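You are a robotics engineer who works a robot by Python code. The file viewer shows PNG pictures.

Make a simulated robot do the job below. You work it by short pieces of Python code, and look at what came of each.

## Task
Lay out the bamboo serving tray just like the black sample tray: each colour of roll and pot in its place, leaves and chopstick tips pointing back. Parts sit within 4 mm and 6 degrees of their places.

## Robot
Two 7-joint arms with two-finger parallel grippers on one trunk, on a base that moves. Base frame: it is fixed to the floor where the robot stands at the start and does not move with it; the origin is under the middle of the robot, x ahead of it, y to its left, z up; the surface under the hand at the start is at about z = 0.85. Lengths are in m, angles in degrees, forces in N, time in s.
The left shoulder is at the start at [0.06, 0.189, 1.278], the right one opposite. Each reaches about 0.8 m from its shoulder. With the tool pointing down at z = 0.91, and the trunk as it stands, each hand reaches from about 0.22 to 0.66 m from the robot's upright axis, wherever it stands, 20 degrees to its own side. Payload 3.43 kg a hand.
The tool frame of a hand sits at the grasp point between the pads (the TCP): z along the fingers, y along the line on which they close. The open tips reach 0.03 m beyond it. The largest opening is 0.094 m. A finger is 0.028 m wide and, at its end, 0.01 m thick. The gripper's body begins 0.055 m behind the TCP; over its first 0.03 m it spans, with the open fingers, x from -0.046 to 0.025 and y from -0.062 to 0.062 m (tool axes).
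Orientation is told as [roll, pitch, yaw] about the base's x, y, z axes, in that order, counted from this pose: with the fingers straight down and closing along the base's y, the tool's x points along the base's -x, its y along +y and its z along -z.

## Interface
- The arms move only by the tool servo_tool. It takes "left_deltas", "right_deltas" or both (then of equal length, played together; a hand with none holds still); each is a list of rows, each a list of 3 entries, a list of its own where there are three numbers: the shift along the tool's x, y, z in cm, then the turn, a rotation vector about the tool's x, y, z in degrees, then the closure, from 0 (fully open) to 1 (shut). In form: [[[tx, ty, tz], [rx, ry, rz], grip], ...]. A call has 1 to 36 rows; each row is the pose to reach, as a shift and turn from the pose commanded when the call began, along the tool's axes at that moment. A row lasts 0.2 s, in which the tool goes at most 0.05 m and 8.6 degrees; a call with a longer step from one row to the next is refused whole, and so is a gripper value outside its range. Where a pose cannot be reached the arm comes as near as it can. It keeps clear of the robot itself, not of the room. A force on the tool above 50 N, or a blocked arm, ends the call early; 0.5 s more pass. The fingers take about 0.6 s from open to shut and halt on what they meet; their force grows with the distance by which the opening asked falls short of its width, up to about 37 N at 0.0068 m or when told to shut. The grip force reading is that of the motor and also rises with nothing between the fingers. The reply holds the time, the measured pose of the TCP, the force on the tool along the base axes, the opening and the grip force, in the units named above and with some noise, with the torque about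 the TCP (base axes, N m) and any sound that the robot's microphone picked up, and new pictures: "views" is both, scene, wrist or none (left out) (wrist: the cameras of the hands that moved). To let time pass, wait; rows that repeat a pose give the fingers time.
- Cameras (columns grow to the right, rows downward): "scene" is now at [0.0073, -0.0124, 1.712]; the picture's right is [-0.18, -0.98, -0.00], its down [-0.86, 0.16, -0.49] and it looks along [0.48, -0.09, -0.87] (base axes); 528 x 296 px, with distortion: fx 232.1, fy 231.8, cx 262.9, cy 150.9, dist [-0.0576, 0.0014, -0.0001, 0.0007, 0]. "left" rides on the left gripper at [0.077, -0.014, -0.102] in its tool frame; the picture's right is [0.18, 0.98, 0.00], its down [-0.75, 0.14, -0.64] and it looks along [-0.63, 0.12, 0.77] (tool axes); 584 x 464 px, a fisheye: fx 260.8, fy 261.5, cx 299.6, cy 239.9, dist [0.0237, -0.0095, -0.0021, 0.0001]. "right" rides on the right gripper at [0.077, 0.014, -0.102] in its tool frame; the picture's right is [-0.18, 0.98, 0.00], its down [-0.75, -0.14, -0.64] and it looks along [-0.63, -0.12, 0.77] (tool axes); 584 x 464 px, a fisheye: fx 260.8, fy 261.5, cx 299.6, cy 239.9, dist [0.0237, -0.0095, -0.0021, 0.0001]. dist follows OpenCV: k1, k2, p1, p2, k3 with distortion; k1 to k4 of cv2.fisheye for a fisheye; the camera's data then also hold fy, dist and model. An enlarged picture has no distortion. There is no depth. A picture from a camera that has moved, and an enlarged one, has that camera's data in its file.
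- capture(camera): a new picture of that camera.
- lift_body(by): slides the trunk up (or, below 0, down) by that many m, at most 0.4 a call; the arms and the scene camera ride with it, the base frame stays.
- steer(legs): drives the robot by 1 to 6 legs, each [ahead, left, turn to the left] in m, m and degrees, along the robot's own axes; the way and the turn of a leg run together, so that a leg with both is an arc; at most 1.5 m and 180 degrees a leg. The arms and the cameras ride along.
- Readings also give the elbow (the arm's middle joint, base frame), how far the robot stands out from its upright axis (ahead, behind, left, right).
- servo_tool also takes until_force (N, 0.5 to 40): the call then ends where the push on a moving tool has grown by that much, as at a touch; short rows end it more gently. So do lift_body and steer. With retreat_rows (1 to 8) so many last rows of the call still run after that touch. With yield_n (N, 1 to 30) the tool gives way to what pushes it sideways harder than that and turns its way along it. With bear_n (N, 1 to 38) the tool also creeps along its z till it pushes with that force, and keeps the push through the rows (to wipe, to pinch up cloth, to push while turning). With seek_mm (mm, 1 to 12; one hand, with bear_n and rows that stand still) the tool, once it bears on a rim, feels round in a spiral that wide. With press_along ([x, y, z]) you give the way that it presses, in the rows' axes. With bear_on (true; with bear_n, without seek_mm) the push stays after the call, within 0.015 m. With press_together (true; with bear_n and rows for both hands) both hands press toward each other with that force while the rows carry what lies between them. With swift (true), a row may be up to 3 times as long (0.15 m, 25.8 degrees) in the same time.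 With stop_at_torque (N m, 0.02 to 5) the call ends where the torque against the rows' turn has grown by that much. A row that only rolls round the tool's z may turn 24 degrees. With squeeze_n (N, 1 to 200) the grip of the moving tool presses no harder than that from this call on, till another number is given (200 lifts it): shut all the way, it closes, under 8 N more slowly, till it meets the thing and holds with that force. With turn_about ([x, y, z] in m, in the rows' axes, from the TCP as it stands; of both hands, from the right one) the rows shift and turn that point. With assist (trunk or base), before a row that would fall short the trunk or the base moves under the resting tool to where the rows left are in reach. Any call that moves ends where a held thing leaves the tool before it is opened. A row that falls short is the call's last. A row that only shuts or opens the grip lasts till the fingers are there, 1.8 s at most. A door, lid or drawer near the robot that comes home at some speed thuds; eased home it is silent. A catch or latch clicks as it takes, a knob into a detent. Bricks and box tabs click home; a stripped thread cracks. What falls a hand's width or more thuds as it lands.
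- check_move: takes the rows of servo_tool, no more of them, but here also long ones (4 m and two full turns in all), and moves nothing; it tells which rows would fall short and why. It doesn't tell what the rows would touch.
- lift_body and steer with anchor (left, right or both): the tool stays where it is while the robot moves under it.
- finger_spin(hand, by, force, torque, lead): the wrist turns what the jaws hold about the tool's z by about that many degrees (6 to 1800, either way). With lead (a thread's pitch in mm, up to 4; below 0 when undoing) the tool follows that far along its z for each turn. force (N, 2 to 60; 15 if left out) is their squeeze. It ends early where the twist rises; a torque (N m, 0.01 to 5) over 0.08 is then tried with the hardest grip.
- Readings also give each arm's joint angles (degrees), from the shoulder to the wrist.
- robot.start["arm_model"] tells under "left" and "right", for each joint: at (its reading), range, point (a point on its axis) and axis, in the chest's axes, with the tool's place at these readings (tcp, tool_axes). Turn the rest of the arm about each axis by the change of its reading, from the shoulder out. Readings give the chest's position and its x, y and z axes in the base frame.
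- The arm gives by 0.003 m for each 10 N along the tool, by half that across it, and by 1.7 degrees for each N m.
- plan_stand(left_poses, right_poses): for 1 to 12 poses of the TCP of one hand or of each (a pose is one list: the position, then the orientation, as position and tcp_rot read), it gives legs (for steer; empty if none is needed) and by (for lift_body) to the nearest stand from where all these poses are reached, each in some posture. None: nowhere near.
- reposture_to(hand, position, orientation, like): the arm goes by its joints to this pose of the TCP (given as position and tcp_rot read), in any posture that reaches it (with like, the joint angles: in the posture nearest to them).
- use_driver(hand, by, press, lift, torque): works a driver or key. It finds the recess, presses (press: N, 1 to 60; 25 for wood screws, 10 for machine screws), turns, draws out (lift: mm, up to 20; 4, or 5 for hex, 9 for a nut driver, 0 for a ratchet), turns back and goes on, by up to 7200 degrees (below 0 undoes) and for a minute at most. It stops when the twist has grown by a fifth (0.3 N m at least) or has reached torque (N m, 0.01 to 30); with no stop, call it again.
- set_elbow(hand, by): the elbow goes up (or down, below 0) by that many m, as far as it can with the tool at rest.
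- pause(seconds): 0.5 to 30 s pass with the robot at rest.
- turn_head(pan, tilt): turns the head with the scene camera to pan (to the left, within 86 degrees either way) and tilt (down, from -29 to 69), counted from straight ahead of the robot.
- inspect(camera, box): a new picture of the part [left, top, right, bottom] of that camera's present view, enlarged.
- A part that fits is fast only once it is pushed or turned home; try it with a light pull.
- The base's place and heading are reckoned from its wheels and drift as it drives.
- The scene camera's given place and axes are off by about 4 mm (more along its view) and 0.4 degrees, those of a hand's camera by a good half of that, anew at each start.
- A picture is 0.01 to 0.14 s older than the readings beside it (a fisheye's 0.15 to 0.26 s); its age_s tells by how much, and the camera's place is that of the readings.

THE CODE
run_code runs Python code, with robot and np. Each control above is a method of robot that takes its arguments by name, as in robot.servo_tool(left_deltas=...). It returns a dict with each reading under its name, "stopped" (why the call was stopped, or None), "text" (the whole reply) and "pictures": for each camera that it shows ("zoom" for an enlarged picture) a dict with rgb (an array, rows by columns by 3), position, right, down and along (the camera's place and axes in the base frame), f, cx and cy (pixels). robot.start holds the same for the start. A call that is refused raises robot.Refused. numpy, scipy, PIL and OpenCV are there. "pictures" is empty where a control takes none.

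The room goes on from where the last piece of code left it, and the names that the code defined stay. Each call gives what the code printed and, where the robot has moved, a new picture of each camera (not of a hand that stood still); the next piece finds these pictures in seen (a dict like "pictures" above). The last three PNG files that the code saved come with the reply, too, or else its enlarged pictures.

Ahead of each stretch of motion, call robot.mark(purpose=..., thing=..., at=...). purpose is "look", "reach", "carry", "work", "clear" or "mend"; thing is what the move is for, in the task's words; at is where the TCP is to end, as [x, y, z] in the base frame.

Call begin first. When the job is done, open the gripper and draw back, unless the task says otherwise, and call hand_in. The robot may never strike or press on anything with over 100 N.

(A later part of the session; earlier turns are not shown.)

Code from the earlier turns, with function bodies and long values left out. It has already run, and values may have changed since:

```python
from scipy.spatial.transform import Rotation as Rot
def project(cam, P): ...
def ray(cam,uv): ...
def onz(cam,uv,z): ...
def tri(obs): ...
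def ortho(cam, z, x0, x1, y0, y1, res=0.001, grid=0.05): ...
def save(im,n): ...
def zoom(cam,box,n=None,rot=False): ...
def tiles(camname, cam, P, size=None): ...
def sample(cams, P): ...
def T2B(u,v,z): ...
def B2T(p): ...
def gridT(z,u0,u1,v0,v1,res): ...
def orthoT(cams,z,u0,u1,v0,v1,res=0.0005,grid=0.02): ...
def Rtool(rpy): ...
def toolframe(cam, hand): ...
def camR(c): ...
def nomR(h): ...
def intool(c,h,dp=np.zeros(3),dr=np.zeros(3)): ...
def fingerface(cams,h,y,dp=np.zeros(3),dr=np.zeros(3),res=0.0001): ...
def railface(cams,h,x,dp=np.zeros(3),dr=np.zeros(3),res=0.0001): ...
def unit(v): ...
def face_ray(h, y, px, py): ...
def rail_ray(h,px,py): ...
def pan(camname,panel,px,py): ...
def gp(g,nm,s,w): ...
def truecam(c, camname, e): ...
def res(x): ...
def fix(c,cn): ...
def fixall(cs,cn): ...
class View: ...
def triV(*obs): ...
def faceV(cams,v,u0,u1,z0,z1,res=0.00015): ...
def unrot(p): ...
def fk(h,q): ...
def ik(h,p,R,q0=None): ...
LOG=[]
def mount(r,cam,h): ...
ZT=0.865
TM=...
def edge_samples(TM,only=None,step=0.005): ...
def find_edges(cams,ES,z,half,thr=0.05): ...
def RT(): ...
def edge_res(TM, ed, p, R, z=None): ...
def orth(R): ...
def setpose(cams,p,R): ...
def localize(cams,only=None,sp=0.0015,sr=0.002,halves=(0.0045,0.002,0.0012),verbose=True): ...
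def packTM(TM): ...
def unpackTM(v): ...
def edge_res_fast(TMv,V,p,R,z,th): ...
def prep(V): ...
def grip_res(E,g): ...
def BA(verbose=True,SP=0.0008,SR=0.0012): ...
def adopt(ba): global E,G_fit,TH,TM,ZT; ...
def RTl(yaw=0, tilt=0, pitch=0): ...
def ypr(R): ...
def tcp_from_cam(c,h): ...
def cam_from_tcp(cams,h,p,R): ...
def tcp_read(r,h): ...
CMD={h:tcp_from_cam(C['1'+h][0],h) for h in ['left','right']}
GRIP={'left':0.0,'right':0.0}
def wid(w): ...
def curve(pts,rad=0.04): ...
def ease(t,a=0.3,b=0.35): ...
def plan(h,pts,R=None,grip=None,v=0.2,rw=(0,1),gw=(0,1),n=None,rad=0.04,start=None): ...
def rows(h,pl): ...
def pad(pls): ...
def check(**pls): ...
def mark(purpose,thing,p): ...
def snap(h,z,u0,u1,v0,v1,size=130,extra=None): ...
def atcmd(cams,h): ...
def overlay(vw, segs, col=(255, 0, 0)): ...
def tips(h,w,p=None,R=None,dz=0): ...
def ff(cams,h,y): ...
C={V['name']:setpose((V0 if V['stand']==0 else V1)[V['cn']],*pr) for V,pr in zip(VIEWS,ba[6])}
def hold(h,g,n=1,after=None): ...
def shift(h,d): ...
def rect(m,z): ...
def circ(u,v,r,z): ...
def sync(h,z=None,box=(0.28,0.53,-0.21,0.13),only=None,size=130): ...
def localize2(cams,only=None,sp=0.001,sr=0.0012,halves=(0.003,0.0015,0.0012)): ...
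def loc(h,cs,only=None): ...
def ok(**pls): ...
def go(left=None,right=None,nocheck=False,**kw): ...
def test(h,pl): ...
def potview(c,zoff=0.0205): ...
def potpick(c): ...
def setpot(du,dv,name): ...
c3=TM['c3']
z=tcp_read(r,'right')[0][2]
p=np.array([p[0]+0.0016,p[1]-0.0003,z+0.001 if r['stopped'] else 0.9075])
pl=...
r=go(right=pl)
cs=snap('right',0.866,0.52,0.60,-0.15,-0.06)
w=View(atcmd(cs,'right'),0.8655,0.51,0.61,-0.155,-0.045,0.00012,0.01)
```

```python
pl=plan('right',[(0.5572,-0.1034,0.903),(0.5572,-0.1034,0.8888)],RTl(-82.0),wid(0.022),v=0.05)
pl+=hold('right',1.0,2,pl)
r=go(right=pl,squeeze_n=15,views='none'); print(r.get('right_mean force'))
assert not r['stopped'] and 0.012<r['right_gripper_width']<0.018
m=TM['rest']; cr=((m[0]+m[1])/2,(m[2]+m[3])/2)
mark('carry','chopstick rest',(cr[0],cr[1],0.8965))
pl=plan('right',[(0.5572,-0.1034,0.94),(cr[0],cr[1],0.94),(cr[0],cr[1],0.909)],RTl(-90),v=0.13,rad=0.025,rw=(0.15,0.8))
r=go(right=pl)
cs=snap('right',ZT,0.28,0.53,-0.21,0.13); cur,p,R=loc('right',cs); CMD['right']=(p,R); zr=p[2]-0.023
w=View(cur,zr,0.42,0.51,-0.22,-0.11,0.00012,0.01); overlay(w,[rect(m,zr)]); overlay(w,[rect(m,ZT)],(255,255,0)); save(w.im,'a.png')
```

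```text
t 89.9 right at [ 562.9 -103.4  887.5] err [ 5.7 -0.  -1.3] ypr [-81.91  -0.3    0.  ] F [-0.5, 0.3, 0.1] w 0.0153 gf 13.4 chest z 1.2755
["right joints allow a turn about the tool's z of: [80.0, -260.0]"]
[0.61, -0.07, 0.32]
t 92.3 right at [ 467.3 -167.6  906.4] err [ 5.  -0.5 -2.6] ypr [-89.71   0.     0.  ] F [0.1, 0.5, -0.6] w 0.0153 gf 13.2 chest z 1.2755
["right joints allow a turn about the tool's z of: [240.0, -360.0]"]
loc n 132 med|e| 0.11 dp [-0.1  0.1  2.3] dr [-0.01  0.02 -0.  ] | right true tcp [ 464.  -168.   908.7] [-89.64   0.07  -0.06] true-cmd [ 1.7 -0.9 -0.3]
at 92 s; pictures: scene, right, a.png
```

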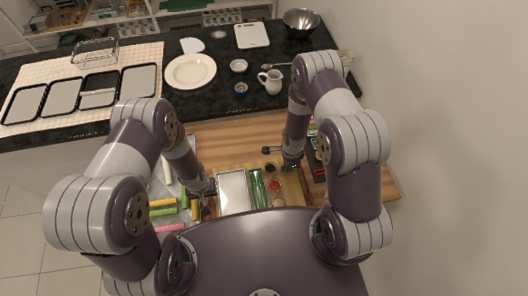

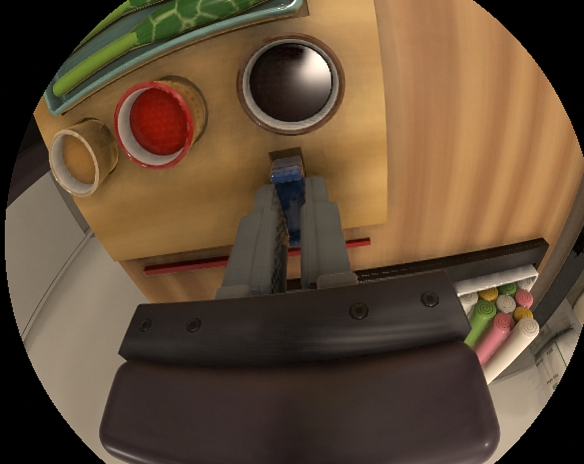

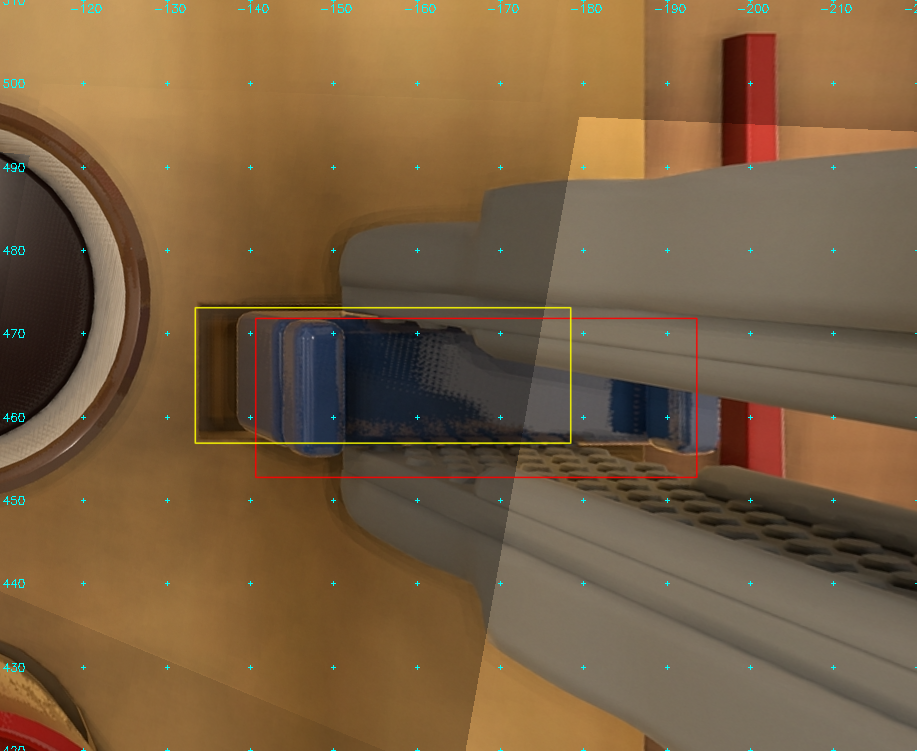

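```python
p,R=CMD['right']; q=np.array([p[0]-0.0017,p[1]+0.0005])
pl=plan('right',[(q[0],q[1],0.905),(q[0],q[1],0.8945)],RTl(-89.9),v=0.02)
r=go(right=pl,until_force=2.5,views='none')
z=tcp_read(r,'right')[0][2]; assert z<0.8995,z
p=np.array([q[0],q[1],z+0.0012 if r['stopped'] else 0.8945]); CMD['right']=(p,CMD['right'][1])
mark('clear','chopstick rest',(p[0],p[1],0.935))
r=go(right=hold('right',wid(0.022),2),views='none')
mark('reach','right chopstick',(0.392,-0.2265,0.882))
pl=plan('right',[(p[0],p[1],0.94),(0.392,-0.2265,0.94),(0.392,-0.2265,0.908)],RTl(0),wid(0.016),v=0.2,rad=0.025,rw=(0.12,0.95),gw=(0.25,0.9))
r=go(right=pl)
cs=snap('right',ZT,0.28,0.53,-0.27,0.13); cur,p,R=loc('right',cs); CMD['right']=(p,R)
w=View(cur,0.857,0.28,0.52,-0.27,-0.11,0.0002,0.01); overlay(w,tips('right',0.016,dz=0.857-(p[2]-0.03))); save(w.im,'a.png')
ws=[View(C[k],0.8565,0.28,0.52,-0.25,-0.2,0.0002,0.01) for k in ('1right','0right','1scene')]+[View(C[k],0.8565,0.28,0.52,0.125,0.175,0.0002,0.01) for k in ('1left','0left')]
save(np.hstack([x_.im[:1200,:250] for x_ in ws]),'b.png')
```

```text
t 94.1 right at [ 465.4 -167.6  897. ] err [ 3.1 -0.1  2.5] ypr [-90.21  -0.2    0.  ] F [0.6, -0.2, -0.4] w 0.0153 gf 13.7 chest z 1.2755
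STOPPED stopped in row 6 (right hand): the force on the tool changed by as much as was asked; the commanded pose now lies on the row's line, as far along as the tool got
["right joints allow a turn about the tool's z of: [240.0, -360.0]", "stopped in row 6 (right hand): the force on the tool changed by as much as was asked; the commanded pose now lies on the row's line, as far along as the tool got"]
t 94.9 right at [ 465.7 -167.4  896.5] err [ 3.4  0.1 -1.7] ypr [-90.21  -0.3    0.  ] F [-0.4, -0.4, -0.3] w 0.0241 gf 0.0 chest z 1.2755
["right joints allow a turn about the tool's z of: [240.0, -360.0]"]
t 99.4 right at [ 395.8 -227.1  904.8] err [ 3.8 -0.6 -3.2] ypr [-0.12 -0.4  -0.3 ] F [-0.5, 0.1, -0.2] w 0.0175 gf 0.0 chest z 1.2718
["right joints allow a turn about the tool's z of: [340.0, -320.0]"]
loc n 138 med|e| 0.14 dp [0.2 0.7 1.3] dr [-0.   -0.04 -0.03] | right true tcp [ 391.6 -225.4  906.2] [-0.15 -0.47 -0.36] true-cmd [-0.4  1.1 -1.8]
at 99 s; pictures: scene, right, a.png, b.png
```

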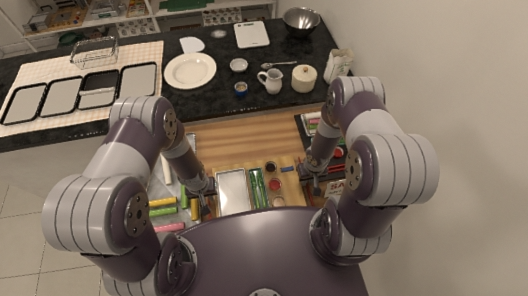

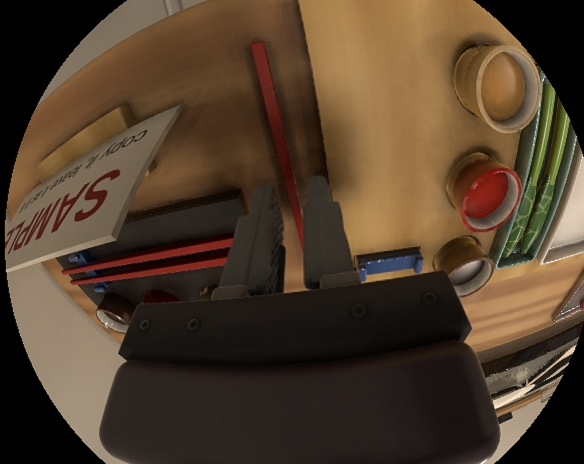

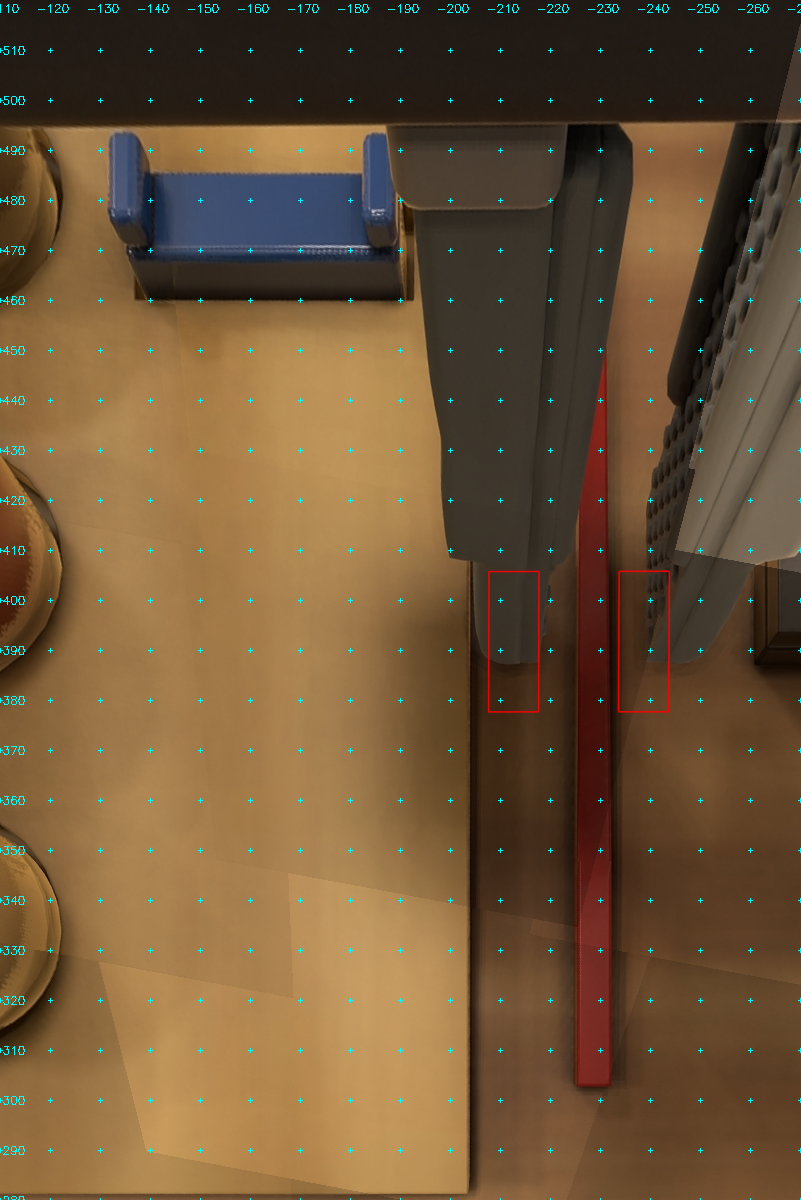

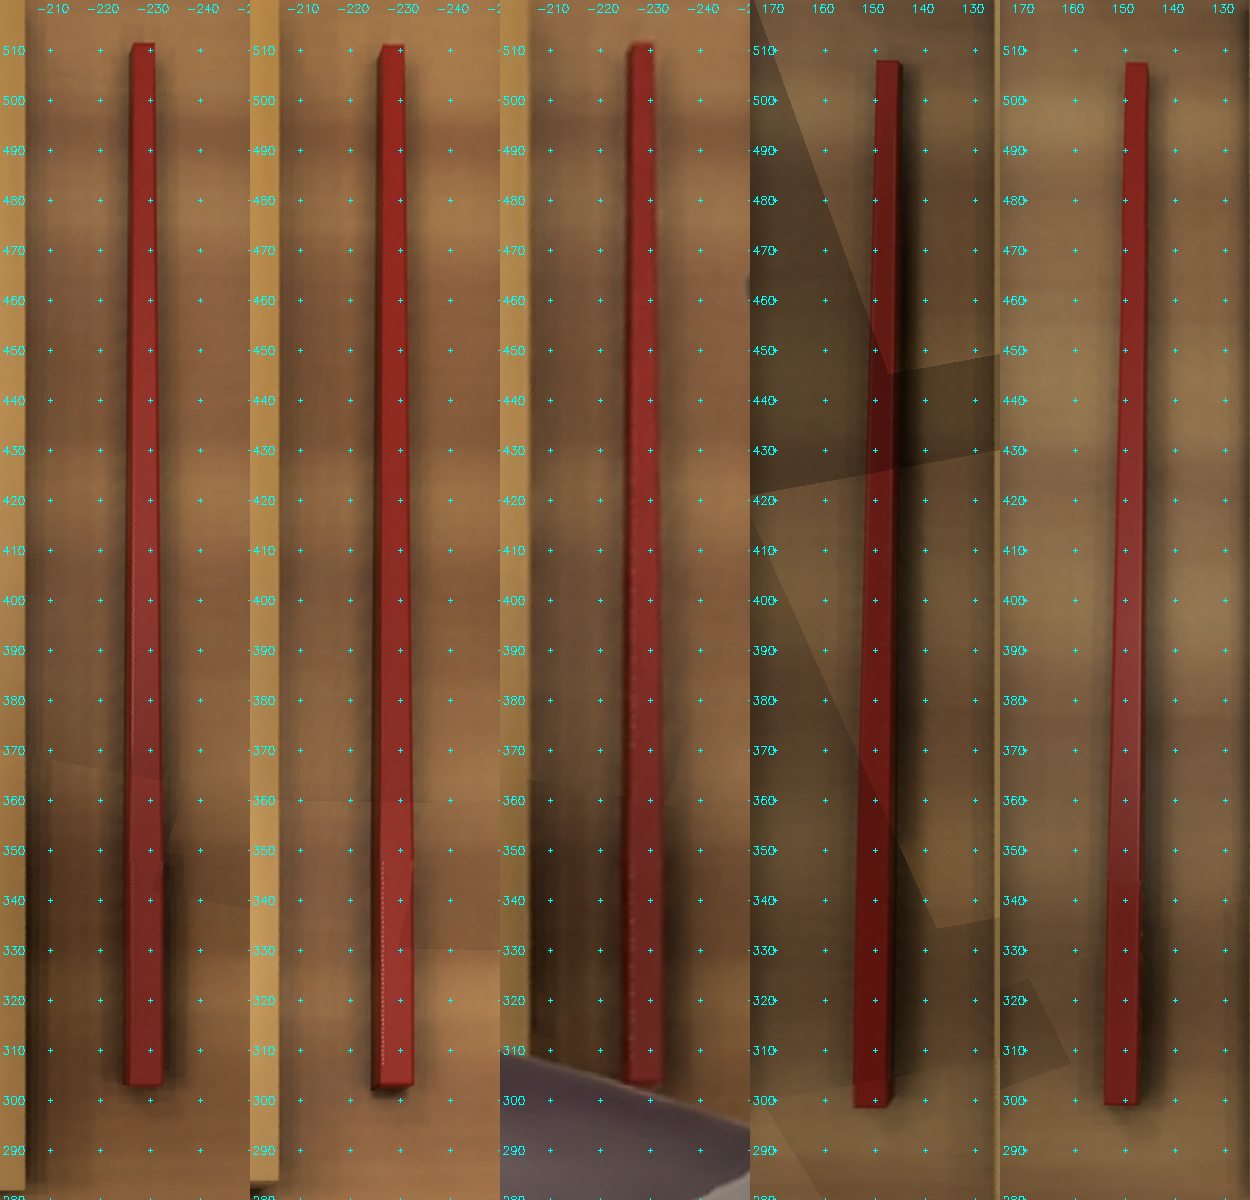

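```python
for L in LOG[-5:]: print(L['t'],L['right_joint angles'],B2T(np.array(L['right_elbow'])))
print(RTl(0,0,-3.2)[:,2], RTl(0,0,-3.2)[:,0])
pl=plan('right',[(0.392,-0.2287,0.897),(0.392,-0.2287,0.882)],RTl(0.05),wid(0.013),v=0.03,gw=(0,0.5))
pc=plan('right',[(0.392,-0.2287,0.93),(0.380,-0.1762,0.93),(0.380,-0.1762,0.908)],RTl(0,0,-3.2),v=0.1,rad=0.02,rw=(0.25,0.85),start=pl[-1])
test('right',pl+pc)
save(np.zeros((8,8,3),np.uint8),'a.png')
```

```text
89.9 [-11.5, 58.7, 24.6, 79.8, -0.1, 17.1, 93.1] [ 0.453  -0.1225  1.3436]
92.3 [-3.0, 43.6, 36.7, 99.9, -1.3, -0.2, 93.6] [ 0.4308 -0.1699  1.3836]
94.1 [-3.2, 45.4, 37.4, 98.4, -0.5, -1.3, 93.4] [ 0.4353 -0.1705  1.37  ]
94.9 [-3.2, 45.6, 37.3, 98.2, -0.6, -1.1, 93.6] [ 0.4355 -0.1691  1.3713]
99.4 [9.9, 15.2, 78.4, 85.5, -41.4, 0.6, 31.2] [ 0.3523 -0.2184  1.3835]
[ 0.0558  0.     -0.9984] [-0.9984  0.     -0.0558]
(True, 'every row is in reach')
at 99 s; pictures: scene, a.png
```

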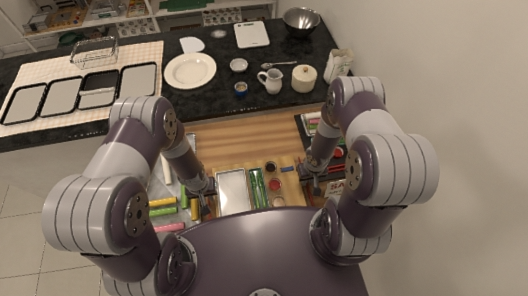

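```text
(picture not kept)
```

```python
r=go(right=pl,until_force=3,views='none')
assert not r['stopped']
r=go(right=hold('right',1.0,2),squeeze_n=12,views='none'); print(r.get('right_mean force'))
assert 0.003<r['right_gripper_width']<0.009
mark('carry','right chopstick',(0.380,-0.1762,0.901))
pl=plan('right',[(0.392,-0.2287,0.925),(0.380,-0.1762,0.925),(0.380,-0.1762,0.908)],RTl(0,0,-3.2),v=0.1,rad=0.02,rw=(0.25,0.85))
r=go(right=pl); print(r['right_joint angles'])
def stickview(h,vt):
    cs=snap(h,ZT,0.28,0.53,-0.25,0.0); cur,p,R=loc(h,cs); CMD[h]=(p,R)
    zs=p[2]-0.0255
    w=View(cur,zs,0.275,0.475,-0.22,-0.11,0.00016,0.01); overlay(w,[[(0.2926,vt,zs-0.004),(0.5,vt,zs+0.005)],[(0.2926,vt-0.005,zs-0.004),(0.2926,vt+0.005,zs-0.004)]],(0,255,0)); save(w.im,'a.png'); return cur,w
cur,w=stickview('right',-0.1762)
```

```text
t 101.1 right at [ 394.7 -229.2  881.6] err [ 2.7 -0.5 -0.4] ypr [-0.12  0.6   0.4 ] F [-0.1, -0.6, -0.2] w 0.0135 gf 0.0 chest z 1.2719
["right joints allow a turn about the tool's z of: [180.0, -320.0]"]
t 102.4 right at [ 394.7 -228.7  881.3] err [ 2.7  0.  -0.7] ypr [-0.12  0.6   0.6 ] F [0.5, 0.4, -1.4] w 0.0053 gf 12.7 chest z 1.2718
["right joints allow a turn about the tool's z of: [180.0, -320.0]"]
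[0.06, 0.19, 0.06]
t 104.3 right at [ 383.5 -176.   907.5] err [ 3.5  0.2 -0.5] ypr [-0.29  0.5  -2.5 ] F [0.2, -0.2, 0.4] w 0.0054 gf 12.5 chest z 1.2718
["right joints allow a turn about the tool's z of: [330.0, -330.0]"]
[-1.4, 5.2, 89.8, 83.2, -33.5, -0.9, 34.7]
loc n 153 med|e| 0.06 dp [-0.1 -0.1  3.6] dr [ 0.03 -0.06 -0.05] | right true tcp [ 379.4 -176.6  910.4] [-0.18  0.55 -2.54] true-cmd [-0.6 -0.4  2.4]
at 104 s; pictures: scene, right, a.png
```

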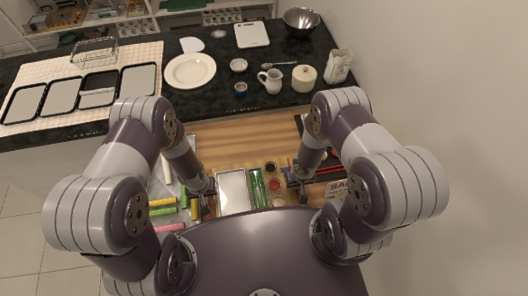

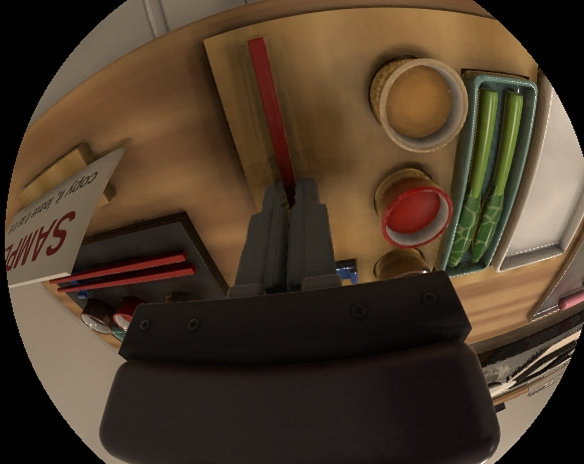

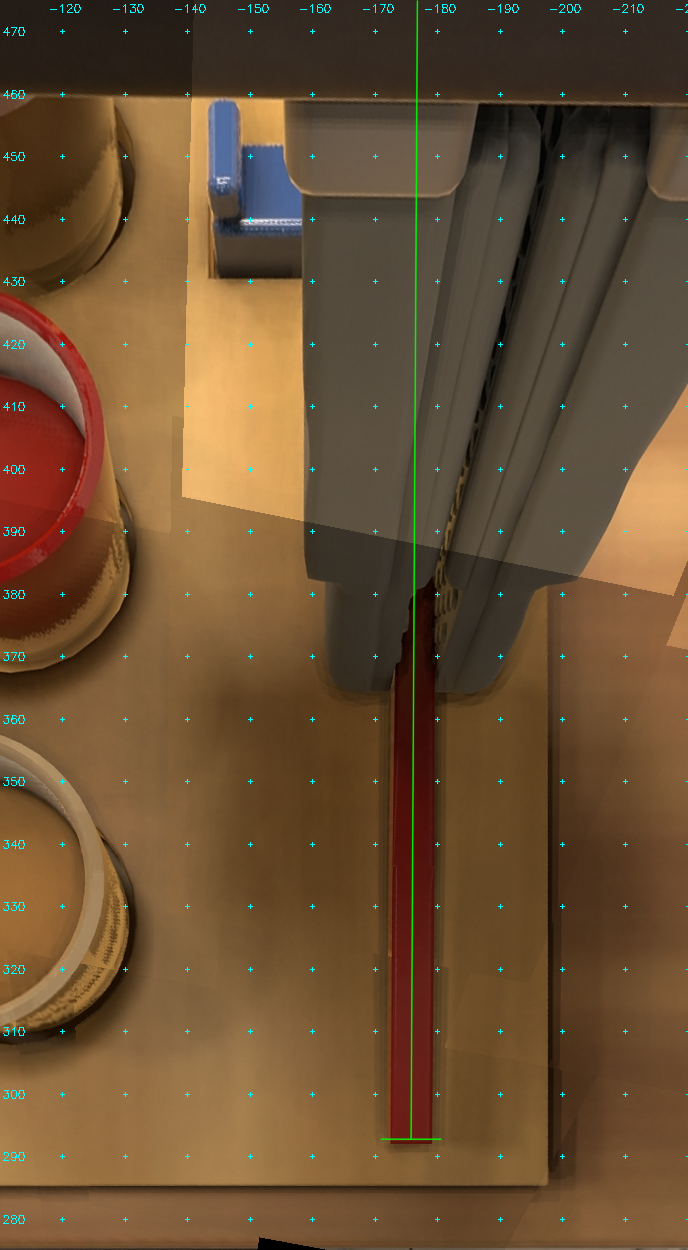

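```python
p,R=CMD['right']; q=np.array([p[0]+0.0007,p[1]])
pl=plan('right',[(q[0],q[1],0.902)],R,v=0.015)
r=go(right=pl,until_force=2,views='none')
if r['stopped']: CMD['right']=(np.array([q[0],q[1],tcp_read(r,'right')[0][2]+0.002]),CMD['right'][1])
mark('clear','right chopstick',(q[0],q[1],0.94))
r=go(right=hold('right',wid(0.012),2))
cs=snap('right',ZT,0.28,0.53,-0.25,0.0); cur,p,R=loc('right',cs); CMD['right']=(p,R)
w=View(cur,0.872,0.275,0.475,-0.22,-0.11,0.00016,0.01); overlay(w,[[(0.2926,-0.1762,0.8715),(0.5,-0.1762,0.88)],[(0.2926,-0.171,0.8715),(0.2926,-0.181,0.8715)]],(0,255,0)); save(w.im,'a.png')
cs=snap('left',ZT,0.28,0.53,-0.1,0.2); cur,p,R=loc('left',cs); CMD['left']=(p,R)
w=View(cur,0.8565,0.275,0.52,0.10,0.20,0.0002,0.01); overlay(w,tips('left',0.018,dz=0.8565-(p[2]-0.03))); save(w.im,'b.png')
```

```text
t 105.3 right at [ 383.7 -176.6  899.7] err [ 3.7  0.  -2.3] ypr [-0.29  0.5  -2.5 ] F [-0.8, -0.1, 0.3] w 0.0054 gf 12.8 chest z 1.2718
["right joints allow a turn about the tool's z of: [330.0, -330.0]"]
t 106.1 right at [ 383.9 -176.4  899.6] err [ 3.9  0.1 -2.4] ypr [-0.19  0.5  -2.8 ] F [-0.1, 1.0, -0.1] w 0.0126 gf 0.1 chest z 1.2719
["right joints allow a turn about the tool's z of: [330.0, -330.0]"]
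loc n 135 med|e| 0.04 dp [-0.3  0.4  1.4] dr [ 0.03 -0.04 -0.  ] | right true tcp [ 381.1 -176.2  900.5] [-0.17  0.5  -2.72] true-cmd [ 1.   0.4 -1.5]
loc n 166 med|e| 0.11 dp [0.1 1.  0.2] dr [ 0.03 -0.04  0.04] | left true tcp [393.9 146.6 914.9] [-0.61  0.19  0.04] true-cmd [-0.1 -1.9 -0.1]
at 106 s; pictures: scene, right, a.png, b.png
```

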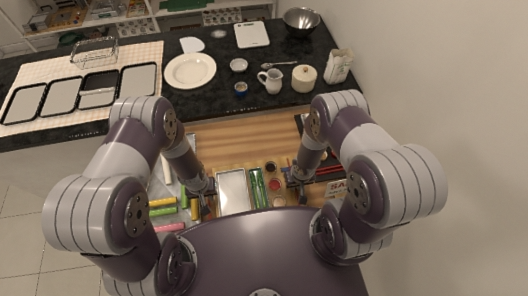

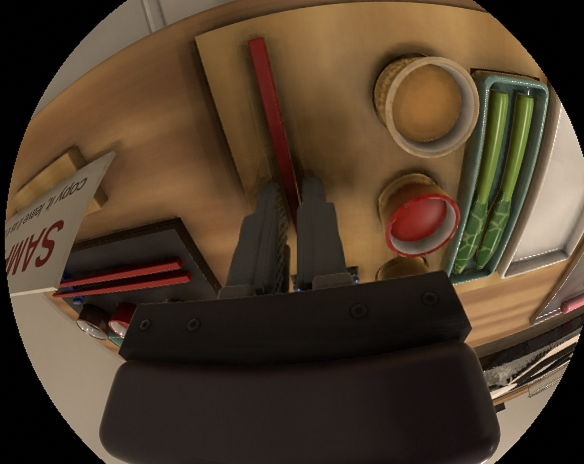

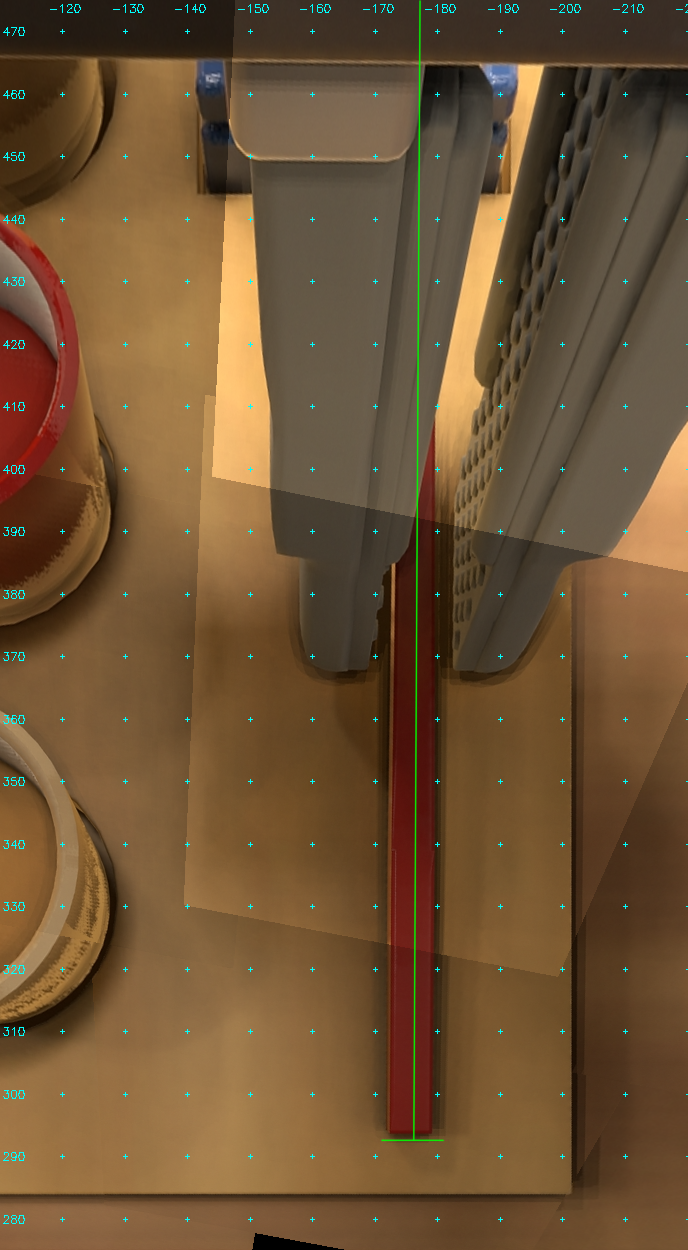

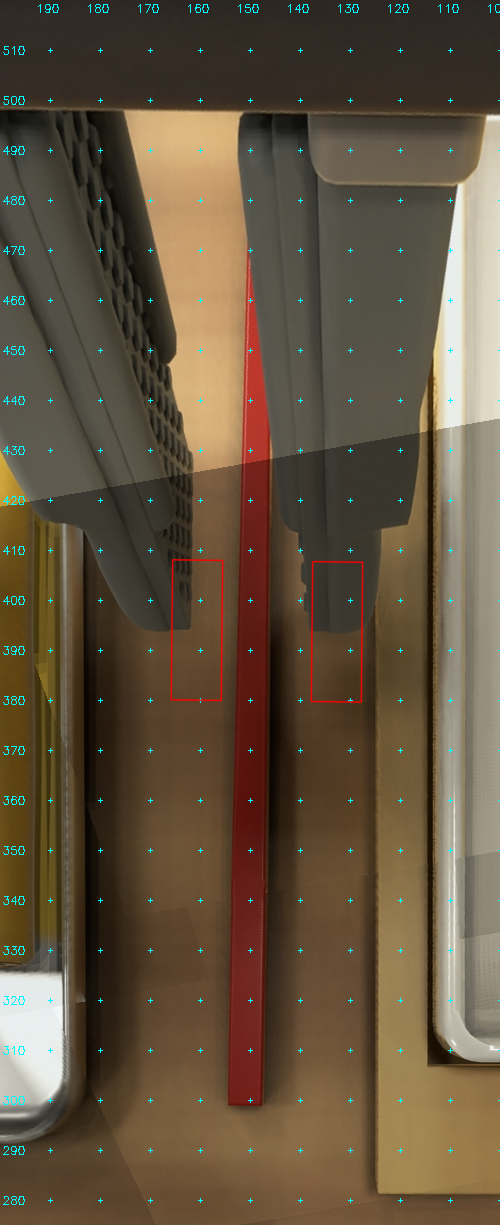

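```python
p,R=CMD['right']
mark('clear','right chopstick',(0.48,-0.34,1.04))
pr_=plan('right',[(p[0],p[1],0.95),(0.48,-0.34,1.04)],RTl(0),wid(0.06),v=0.2,rad=0.03,rw=(0.15,0.9),gw=(0.3,1))
pl_=plan('left',[(0.388,0.1496,0.903),(0.388,0.1496,0.892)],RTl(-0.88),wid(0.013),v=0.04,gw=(0,0.7))
r=go(right=pr_,left=hold('left',GRIP['left'],max(0,len(pr_)-len(pl_)))+pl_,views='none'); print(r['right_joint angles'])
mark('reach','left chopstick',(0.388,0.1496,0.8825))
r=go(left=plan('left',[(0.388,0.1496,0.8825)],v=0.02),until_force=3,views='none')
assert not r['stopped']
r=go(left=hold('left',1.0,2),squeeze_n=12,views='none'); print(r.get('left_mean force'),r['left_joint angles'])
assert 0.003<r['left_gripper_width']<0.009
pl=plan('left',[(0.388,0.1496,0.945),(0.381,-0.1578,0.945),(0.381,-0.1578,0.910)],RTl(0,0,-3.2),v=0.18,rad=0.028,rw=(0.6,0.9))
print(ok(left=pl)); save(np.zeros((8,8,3),np.uint8),'a.png')
```

```text
Traceback (most recent call last):
  File "code61", line 6, in <module>
    r=go(right=pr_,left=hold('left',GRIP['left'],max(0,len(pr_)-len(pl_)))+pl_,views='none'); print(r['right_joint angles'])
  File "code48", line 9, in go
    if not good: raise RuntimeError(t)
                 ^^^^^^^^^^^^^^^^^^^^^
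RuntimeError: right hand would fall short: row 6, 7, 8, 9 (row 6: the arm can't take that pose from this posture; short by 0.035 m and 1.0 degrees; another posture of the arm reaches the last pose; with assist the robot looks for a place from which the rows are in reach)
at 106 s; pictures: scene
```

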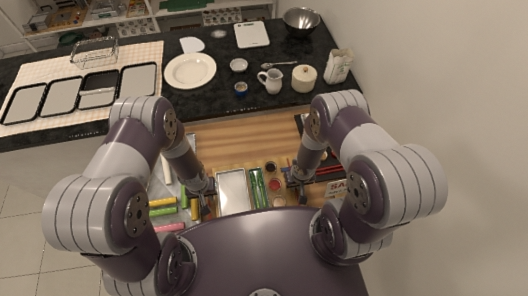

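```python
SH={'left':np.array([0.161,0.196]),'right':np.array([0.159,-0.182])}
def bump(h,pl,A,w=(0,1)):
    out=[]; n=len(pl)
    for i,(p,R,g) in enumerate(pl):
        t=np.clip(((i+1)/n-w[0])/(w[1]-w[0]),0,1); ax=unit(np.r_[p[:2]-SH[h],0])
        out.append((p,Rot.from_rotvec(ax*np.radians(A)*np.sin(np.pi*t)).as_matrix()@R,g))
    return out
p,R=CMD['right']
pr_=plan('right',[(p[0],p[1],0.95),(0.48,-0.34,1.04)],RTl(0),wid(0.06),v=0.17,rad=0.03,rw=(0.15,0.9),gw=(0.3,1))
for A in (0,-2,2,-4,4): print(A,ok(right=bump('right',pr_,A,(0.25,1))))
save(np.zeros((8,8,3),np.uint8),'a.png')
```

```text
0 (False, "right hand would fall short: row 7, 8, 9, 10, 11 (row 7: the arm can't take that pose from this posture; short by 0.022 m and 0.0 degrees; another posture of the arm reaches the last pose; with assist the robot looks for a place from which the rows are in reach)")
-2 (True, 'every row is in reach')
2 (False, 'right hand would fall short: row 8, 9, 10, 11 (row 8: joint 5 at its end (1 is at the shoulder); short by 0.016 m and 1.0 degrees; another posture of the arm reaches the last pose; with assist the robot looks for a place from which the rows are in reach)')
-4 (True, 'every row is in reach')
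4 (False, 'right hand would fall short: row 9, 10, 11 (row 9: joint 5 at its end (1 is at the shoulder); short by 0.016 m and 1.0 degrees; another posture of the arm reaches the last pose; with assist the robot looks for a place from which the rows are in reach)')
at 106 s; pictures: scene, a.png
```

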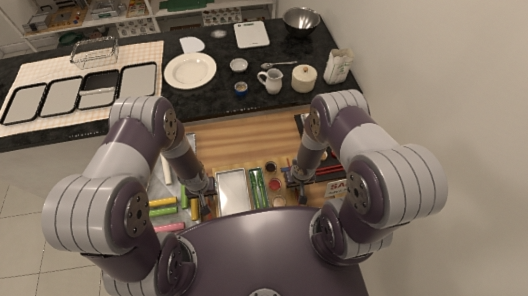

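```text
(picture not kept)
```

```python
mark('reach','left chopstick (the right hand draws back)',(0.388,0.1496,0.8825))
pr_=bump('right',pr_,-3,(0.25,1))
pl_=plan('left',[(0.388,0.1496,0.903),(0.388,0.1496,0.892)],RTl(-0.88),wid(0.013),v=0.04,gw=(0,0.7))
r=go(right=pr_,left=hold('left',GRIP['left'],max(0,len(pr_)-len(pl_)))+pl_,views='none'); print(r['right_joint angles'])
r=go(left=plan('left',[(0.388,0.1496,0.8825)],v=0.02),until_force=3,views='none')
assert not r['stopped']
r=go(left=hold('left',1.0,2),squeeze_n=12,views='none'); print(r.get('left_mean force'),r['left_joint angles'])
assert 0.003<r['left_gripper_width']<0.009
pl=plan('left',[(0.388,0.1496,0.945),(0.381,-0.1578,0.945),(0.381,-0.1578,0.910)],RTl(0,0,-3.2),v=0.18,rad=0.028,rw=(0.5,0.9))
for A in (0,-2,2): print(A,ok(left=bump('left',pl,A,(0.25,0.85))))
save(np.zeros((8,8,3),np.uint8),'a.png')
```

```text
t 110.2 left at [391.3 150.  890.9] err [ 3.3  0.4 -1.1] ypr [-1.21  0.2  -0.2 ] F [0.4, -0.5, 0.5] w 0.0131 gf 0.1 chest z 1.2719
t 110.2 right at [ 481.7 -340.3 1038.6] err [ 1.7 -0.3 -1.4] ypr [0.19 0.1  0.2 ] F [-0.1, -0.5, 1.0] w 0.0639 gf 0.0 chest z 1.2719
["left joints allow a turn about the tool's z of: [340.0, -320.0]", "right joints allow a turn about the tool's z of: [200.0, -140.0]"]
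[25.7, 39.1, 4.3, 116.9, -0.3, 19.8, -25.9]
t 111.5 left at [390.6 151.2 881.5] err [ 2.6  1.6 -1. ] ypr [-1.21  0.2  -0.2 ] F [1.1, 0.3, 0.7] w 0.0131 gf 0.0 chest z 1.2719
["left joints allow a turn about the tool's z of: [340.0, -320.0]"]
t 113.3 left at [391.7 150.5 881.5] err [ 3.7  0.9 -1. ] ypr [-1.01  0.    0.  ] F [0.2, 0.4, -0.7] w 0.0056 gf 12.6 chest z 1.2719
["left joints allow a turn about the tool's z of: [340.0, -320.0]"]
[-0.24, -0.31, -0.1] [-10.7, 17.6, 84.4, 77.9, 5.6, 0.1, 4.4]
0 (True, 'every row is in reach')
-2 (True, 'every row is in reach')
2 (True, 'every row is in reach')
at 113 s; pictures: scene, right, left, a.png
```

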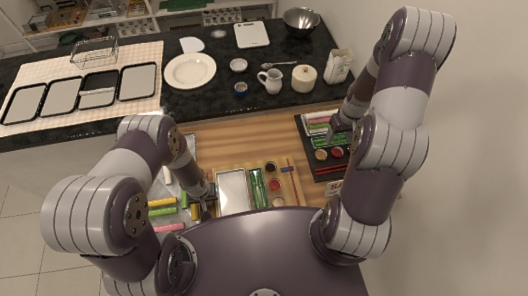

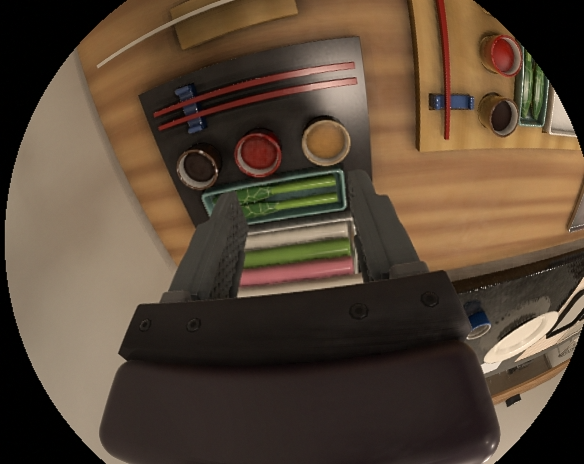

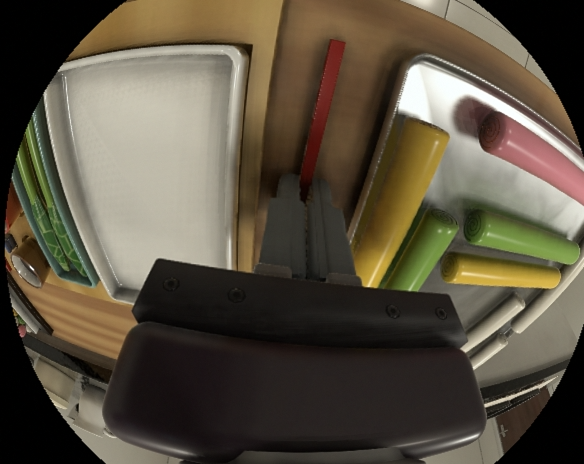

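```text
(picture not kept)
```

```python
mark('carry','left chopstick',(0.381,-0.1578,0.901))
r=go(left=pl); print(r['left_joint angles'])
cur,w=stickview('left',-0.1578)
cs=snap('right',ZT,0.28,0.53,-0.52,-0.05); cur2,p2,R2_=loc('right',cs)
w2=View(cur2,0.875,0.27,0.53,-0.23,-0.06,0.0002,0.01); save(w2.im,'b.png')
w3=View(cur2,0.875,0.37,0.48,-0.52,-0.25,0.0002,0.01); save(w3.im,'c.png')
```

```text
t 117.2 left at [ 385.5 -157.1  908.2] err [ 4.5  0.7 -1.8] ypr [-0.11  0.   -3.2 ] F [-0.4, -0.5, -0.6] w 0.0056 gf 12.7 chest z 1.2719
["left joints allow a turn about the tool's z of: [240.0, -100.0]"]
[-58.7, 39.4, 59.0, 54.1, -6.3, 25.9, 64.7]
loc n 182 med|e| 0.07 dp [-0.3  2.2  0.2] dr [-0.01 -0.02 -0.02] | left true tcp [ 381.9 -156.   909.3] [ 0.04  0.06 -3.26] true-cmd [ 0.9  1.8 -0.7]
loc n 167 med|e| 0.07 dp [ 0.1 -0.   0.9] dr [-0.02 -0.01 -0.02] | right true tcp [ 479.6 -340.3 1038.1] [0.11 0.25 0.01] true-cmd [-0.4 -0.3 -1.9]
at 117 s; pictures: scene, left, a.png, b.png, c.png
```

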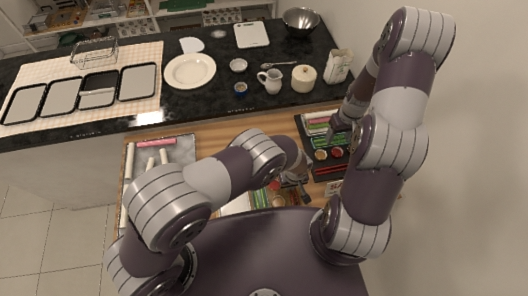

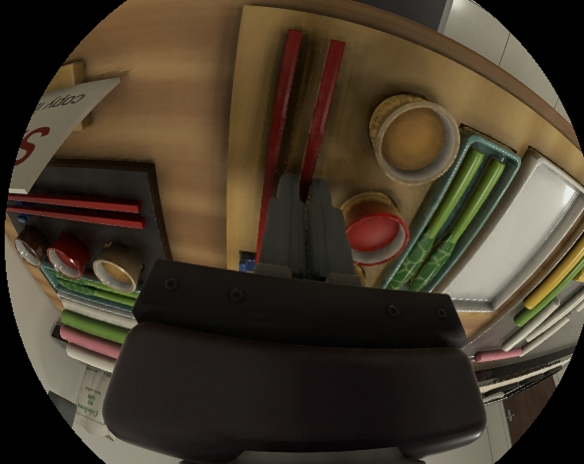

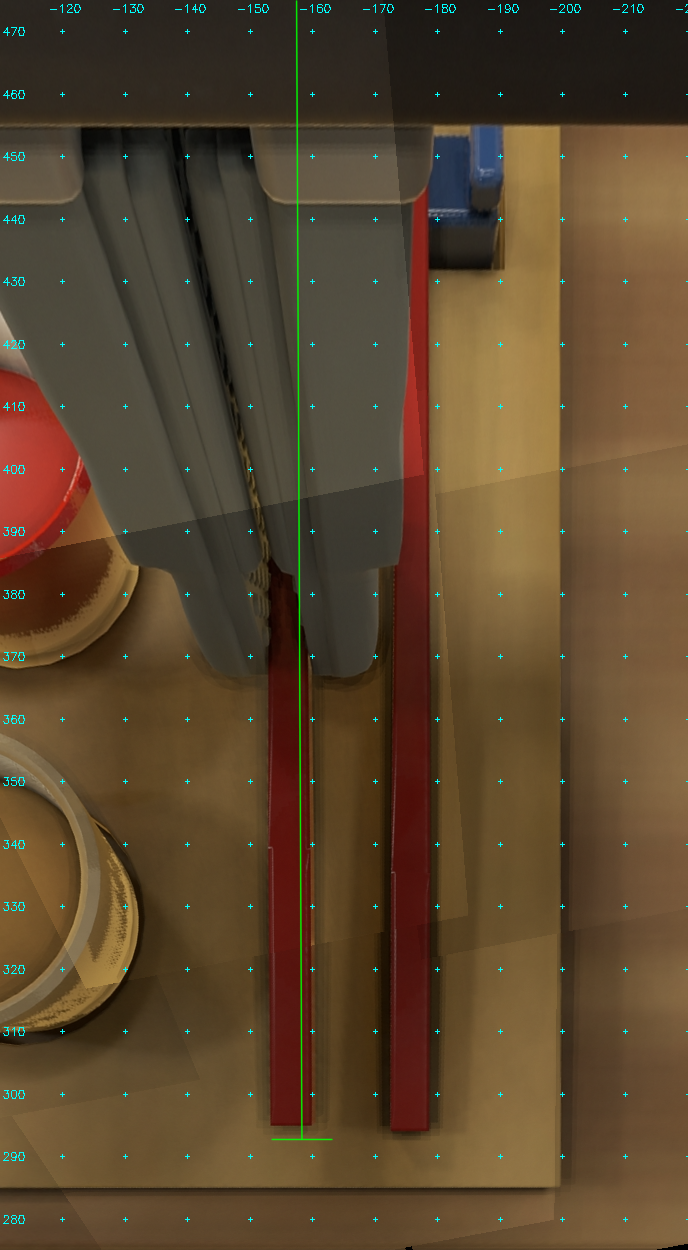

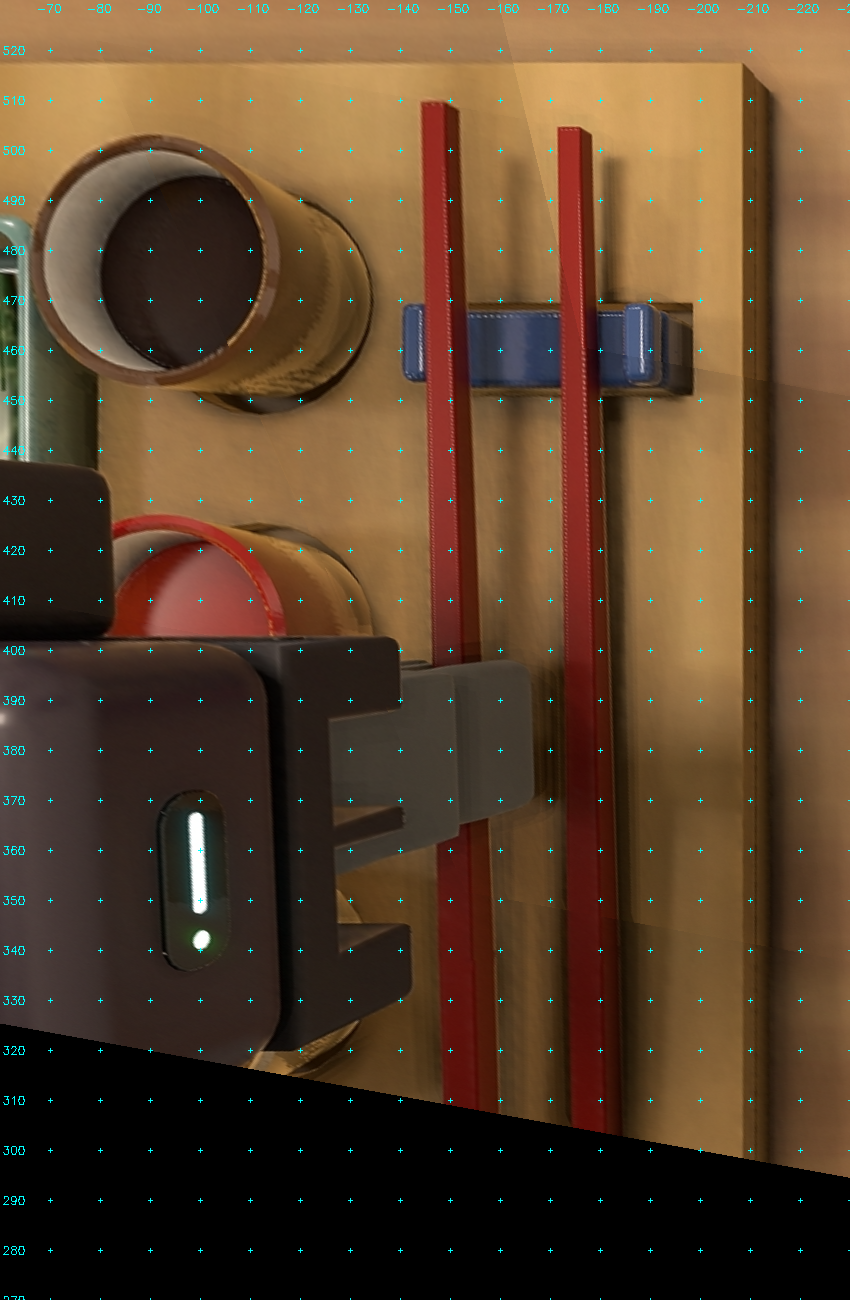

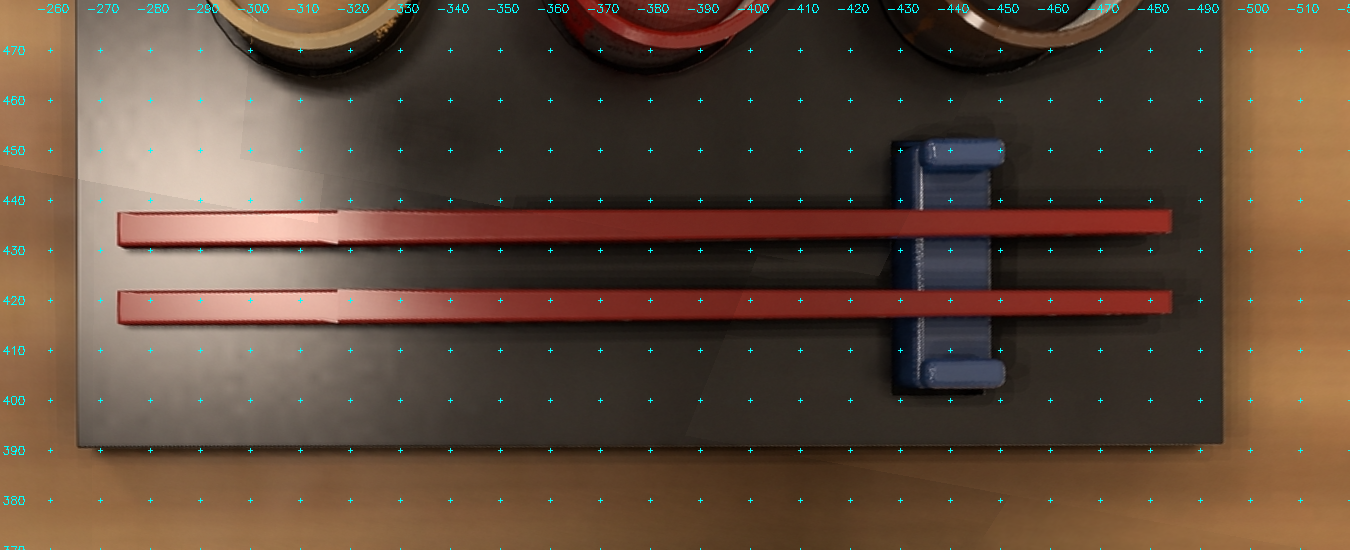

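```python
p,R=CMD['left']; q=np.array([p[0]-0.0018,p[1]-0.0018])
pl=plan('left',[(q[0],q[1],0.9065),(q[0],q[1],0.9017)],R,v=0.015)
r=go(left=pl,until_force=2,views='none')
if r['stopped']: CMD['left']=(np.array([q[0],q[1],tcp_read(r,'left')[0][2]+0.001]),CMD['left'][1])
mark('clear','left chopstick',(q[0],q[1],0.945))
r=go(left=hold('left',wid(0.0092),2))
cs=snap('left',ZT,0.28,0.53,-0.25,0.0); cur,p,R=loc('left',cs); CMD['left']=(p,R)
w=View(cur,0.872,0.275,0.475,-0.22,-0.11,0.00016,0.01); overlay(w,[[(0.2929,vv,0.8715),(0.5,vv,0.88)] for vv in (-0.1595,-0.1753)]+[[(0.2929,-0.15,0.8715),(0.2929,-0.185,0.8715)]],(0,255,0)); save(w.im,'a.png')
```

```text
t 118.4 left at [ 381.5 -157.6  899.1] err [ 1.4  0.2 -2.6] ypr [-0.11  0.   -3.2 ] F [0.7, 0.7, 1.1] w 0.0056 gf 12.5 chest z 1.2719
["left joints allow a turn about the tool's z of: [240.0, -100.0]"]
t 119.0 left at [ 381.7 -157.5  899.4] err [ 1.6  0.3 -2.3] ypr [-0.01  0.   -3.1 ] F [0.5, -0.2, -0.1] w 0.0088 gf 0.2 chest z 1.2719
["left joints allow a turn about the tool's z of: [240.0, -100.0]"]
loc n 162 med|e| 0.07 dp [-0.   1.5 -0.5] dr [-0.01 -0.04  0.03] | left true tcp [ 379.8 -157.7  901.3] [ 0.02  0.02 -3.17] true-cmd [-0.3  0.1 -0.4]
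at 119 s; pictures: scene, left, a.png
```

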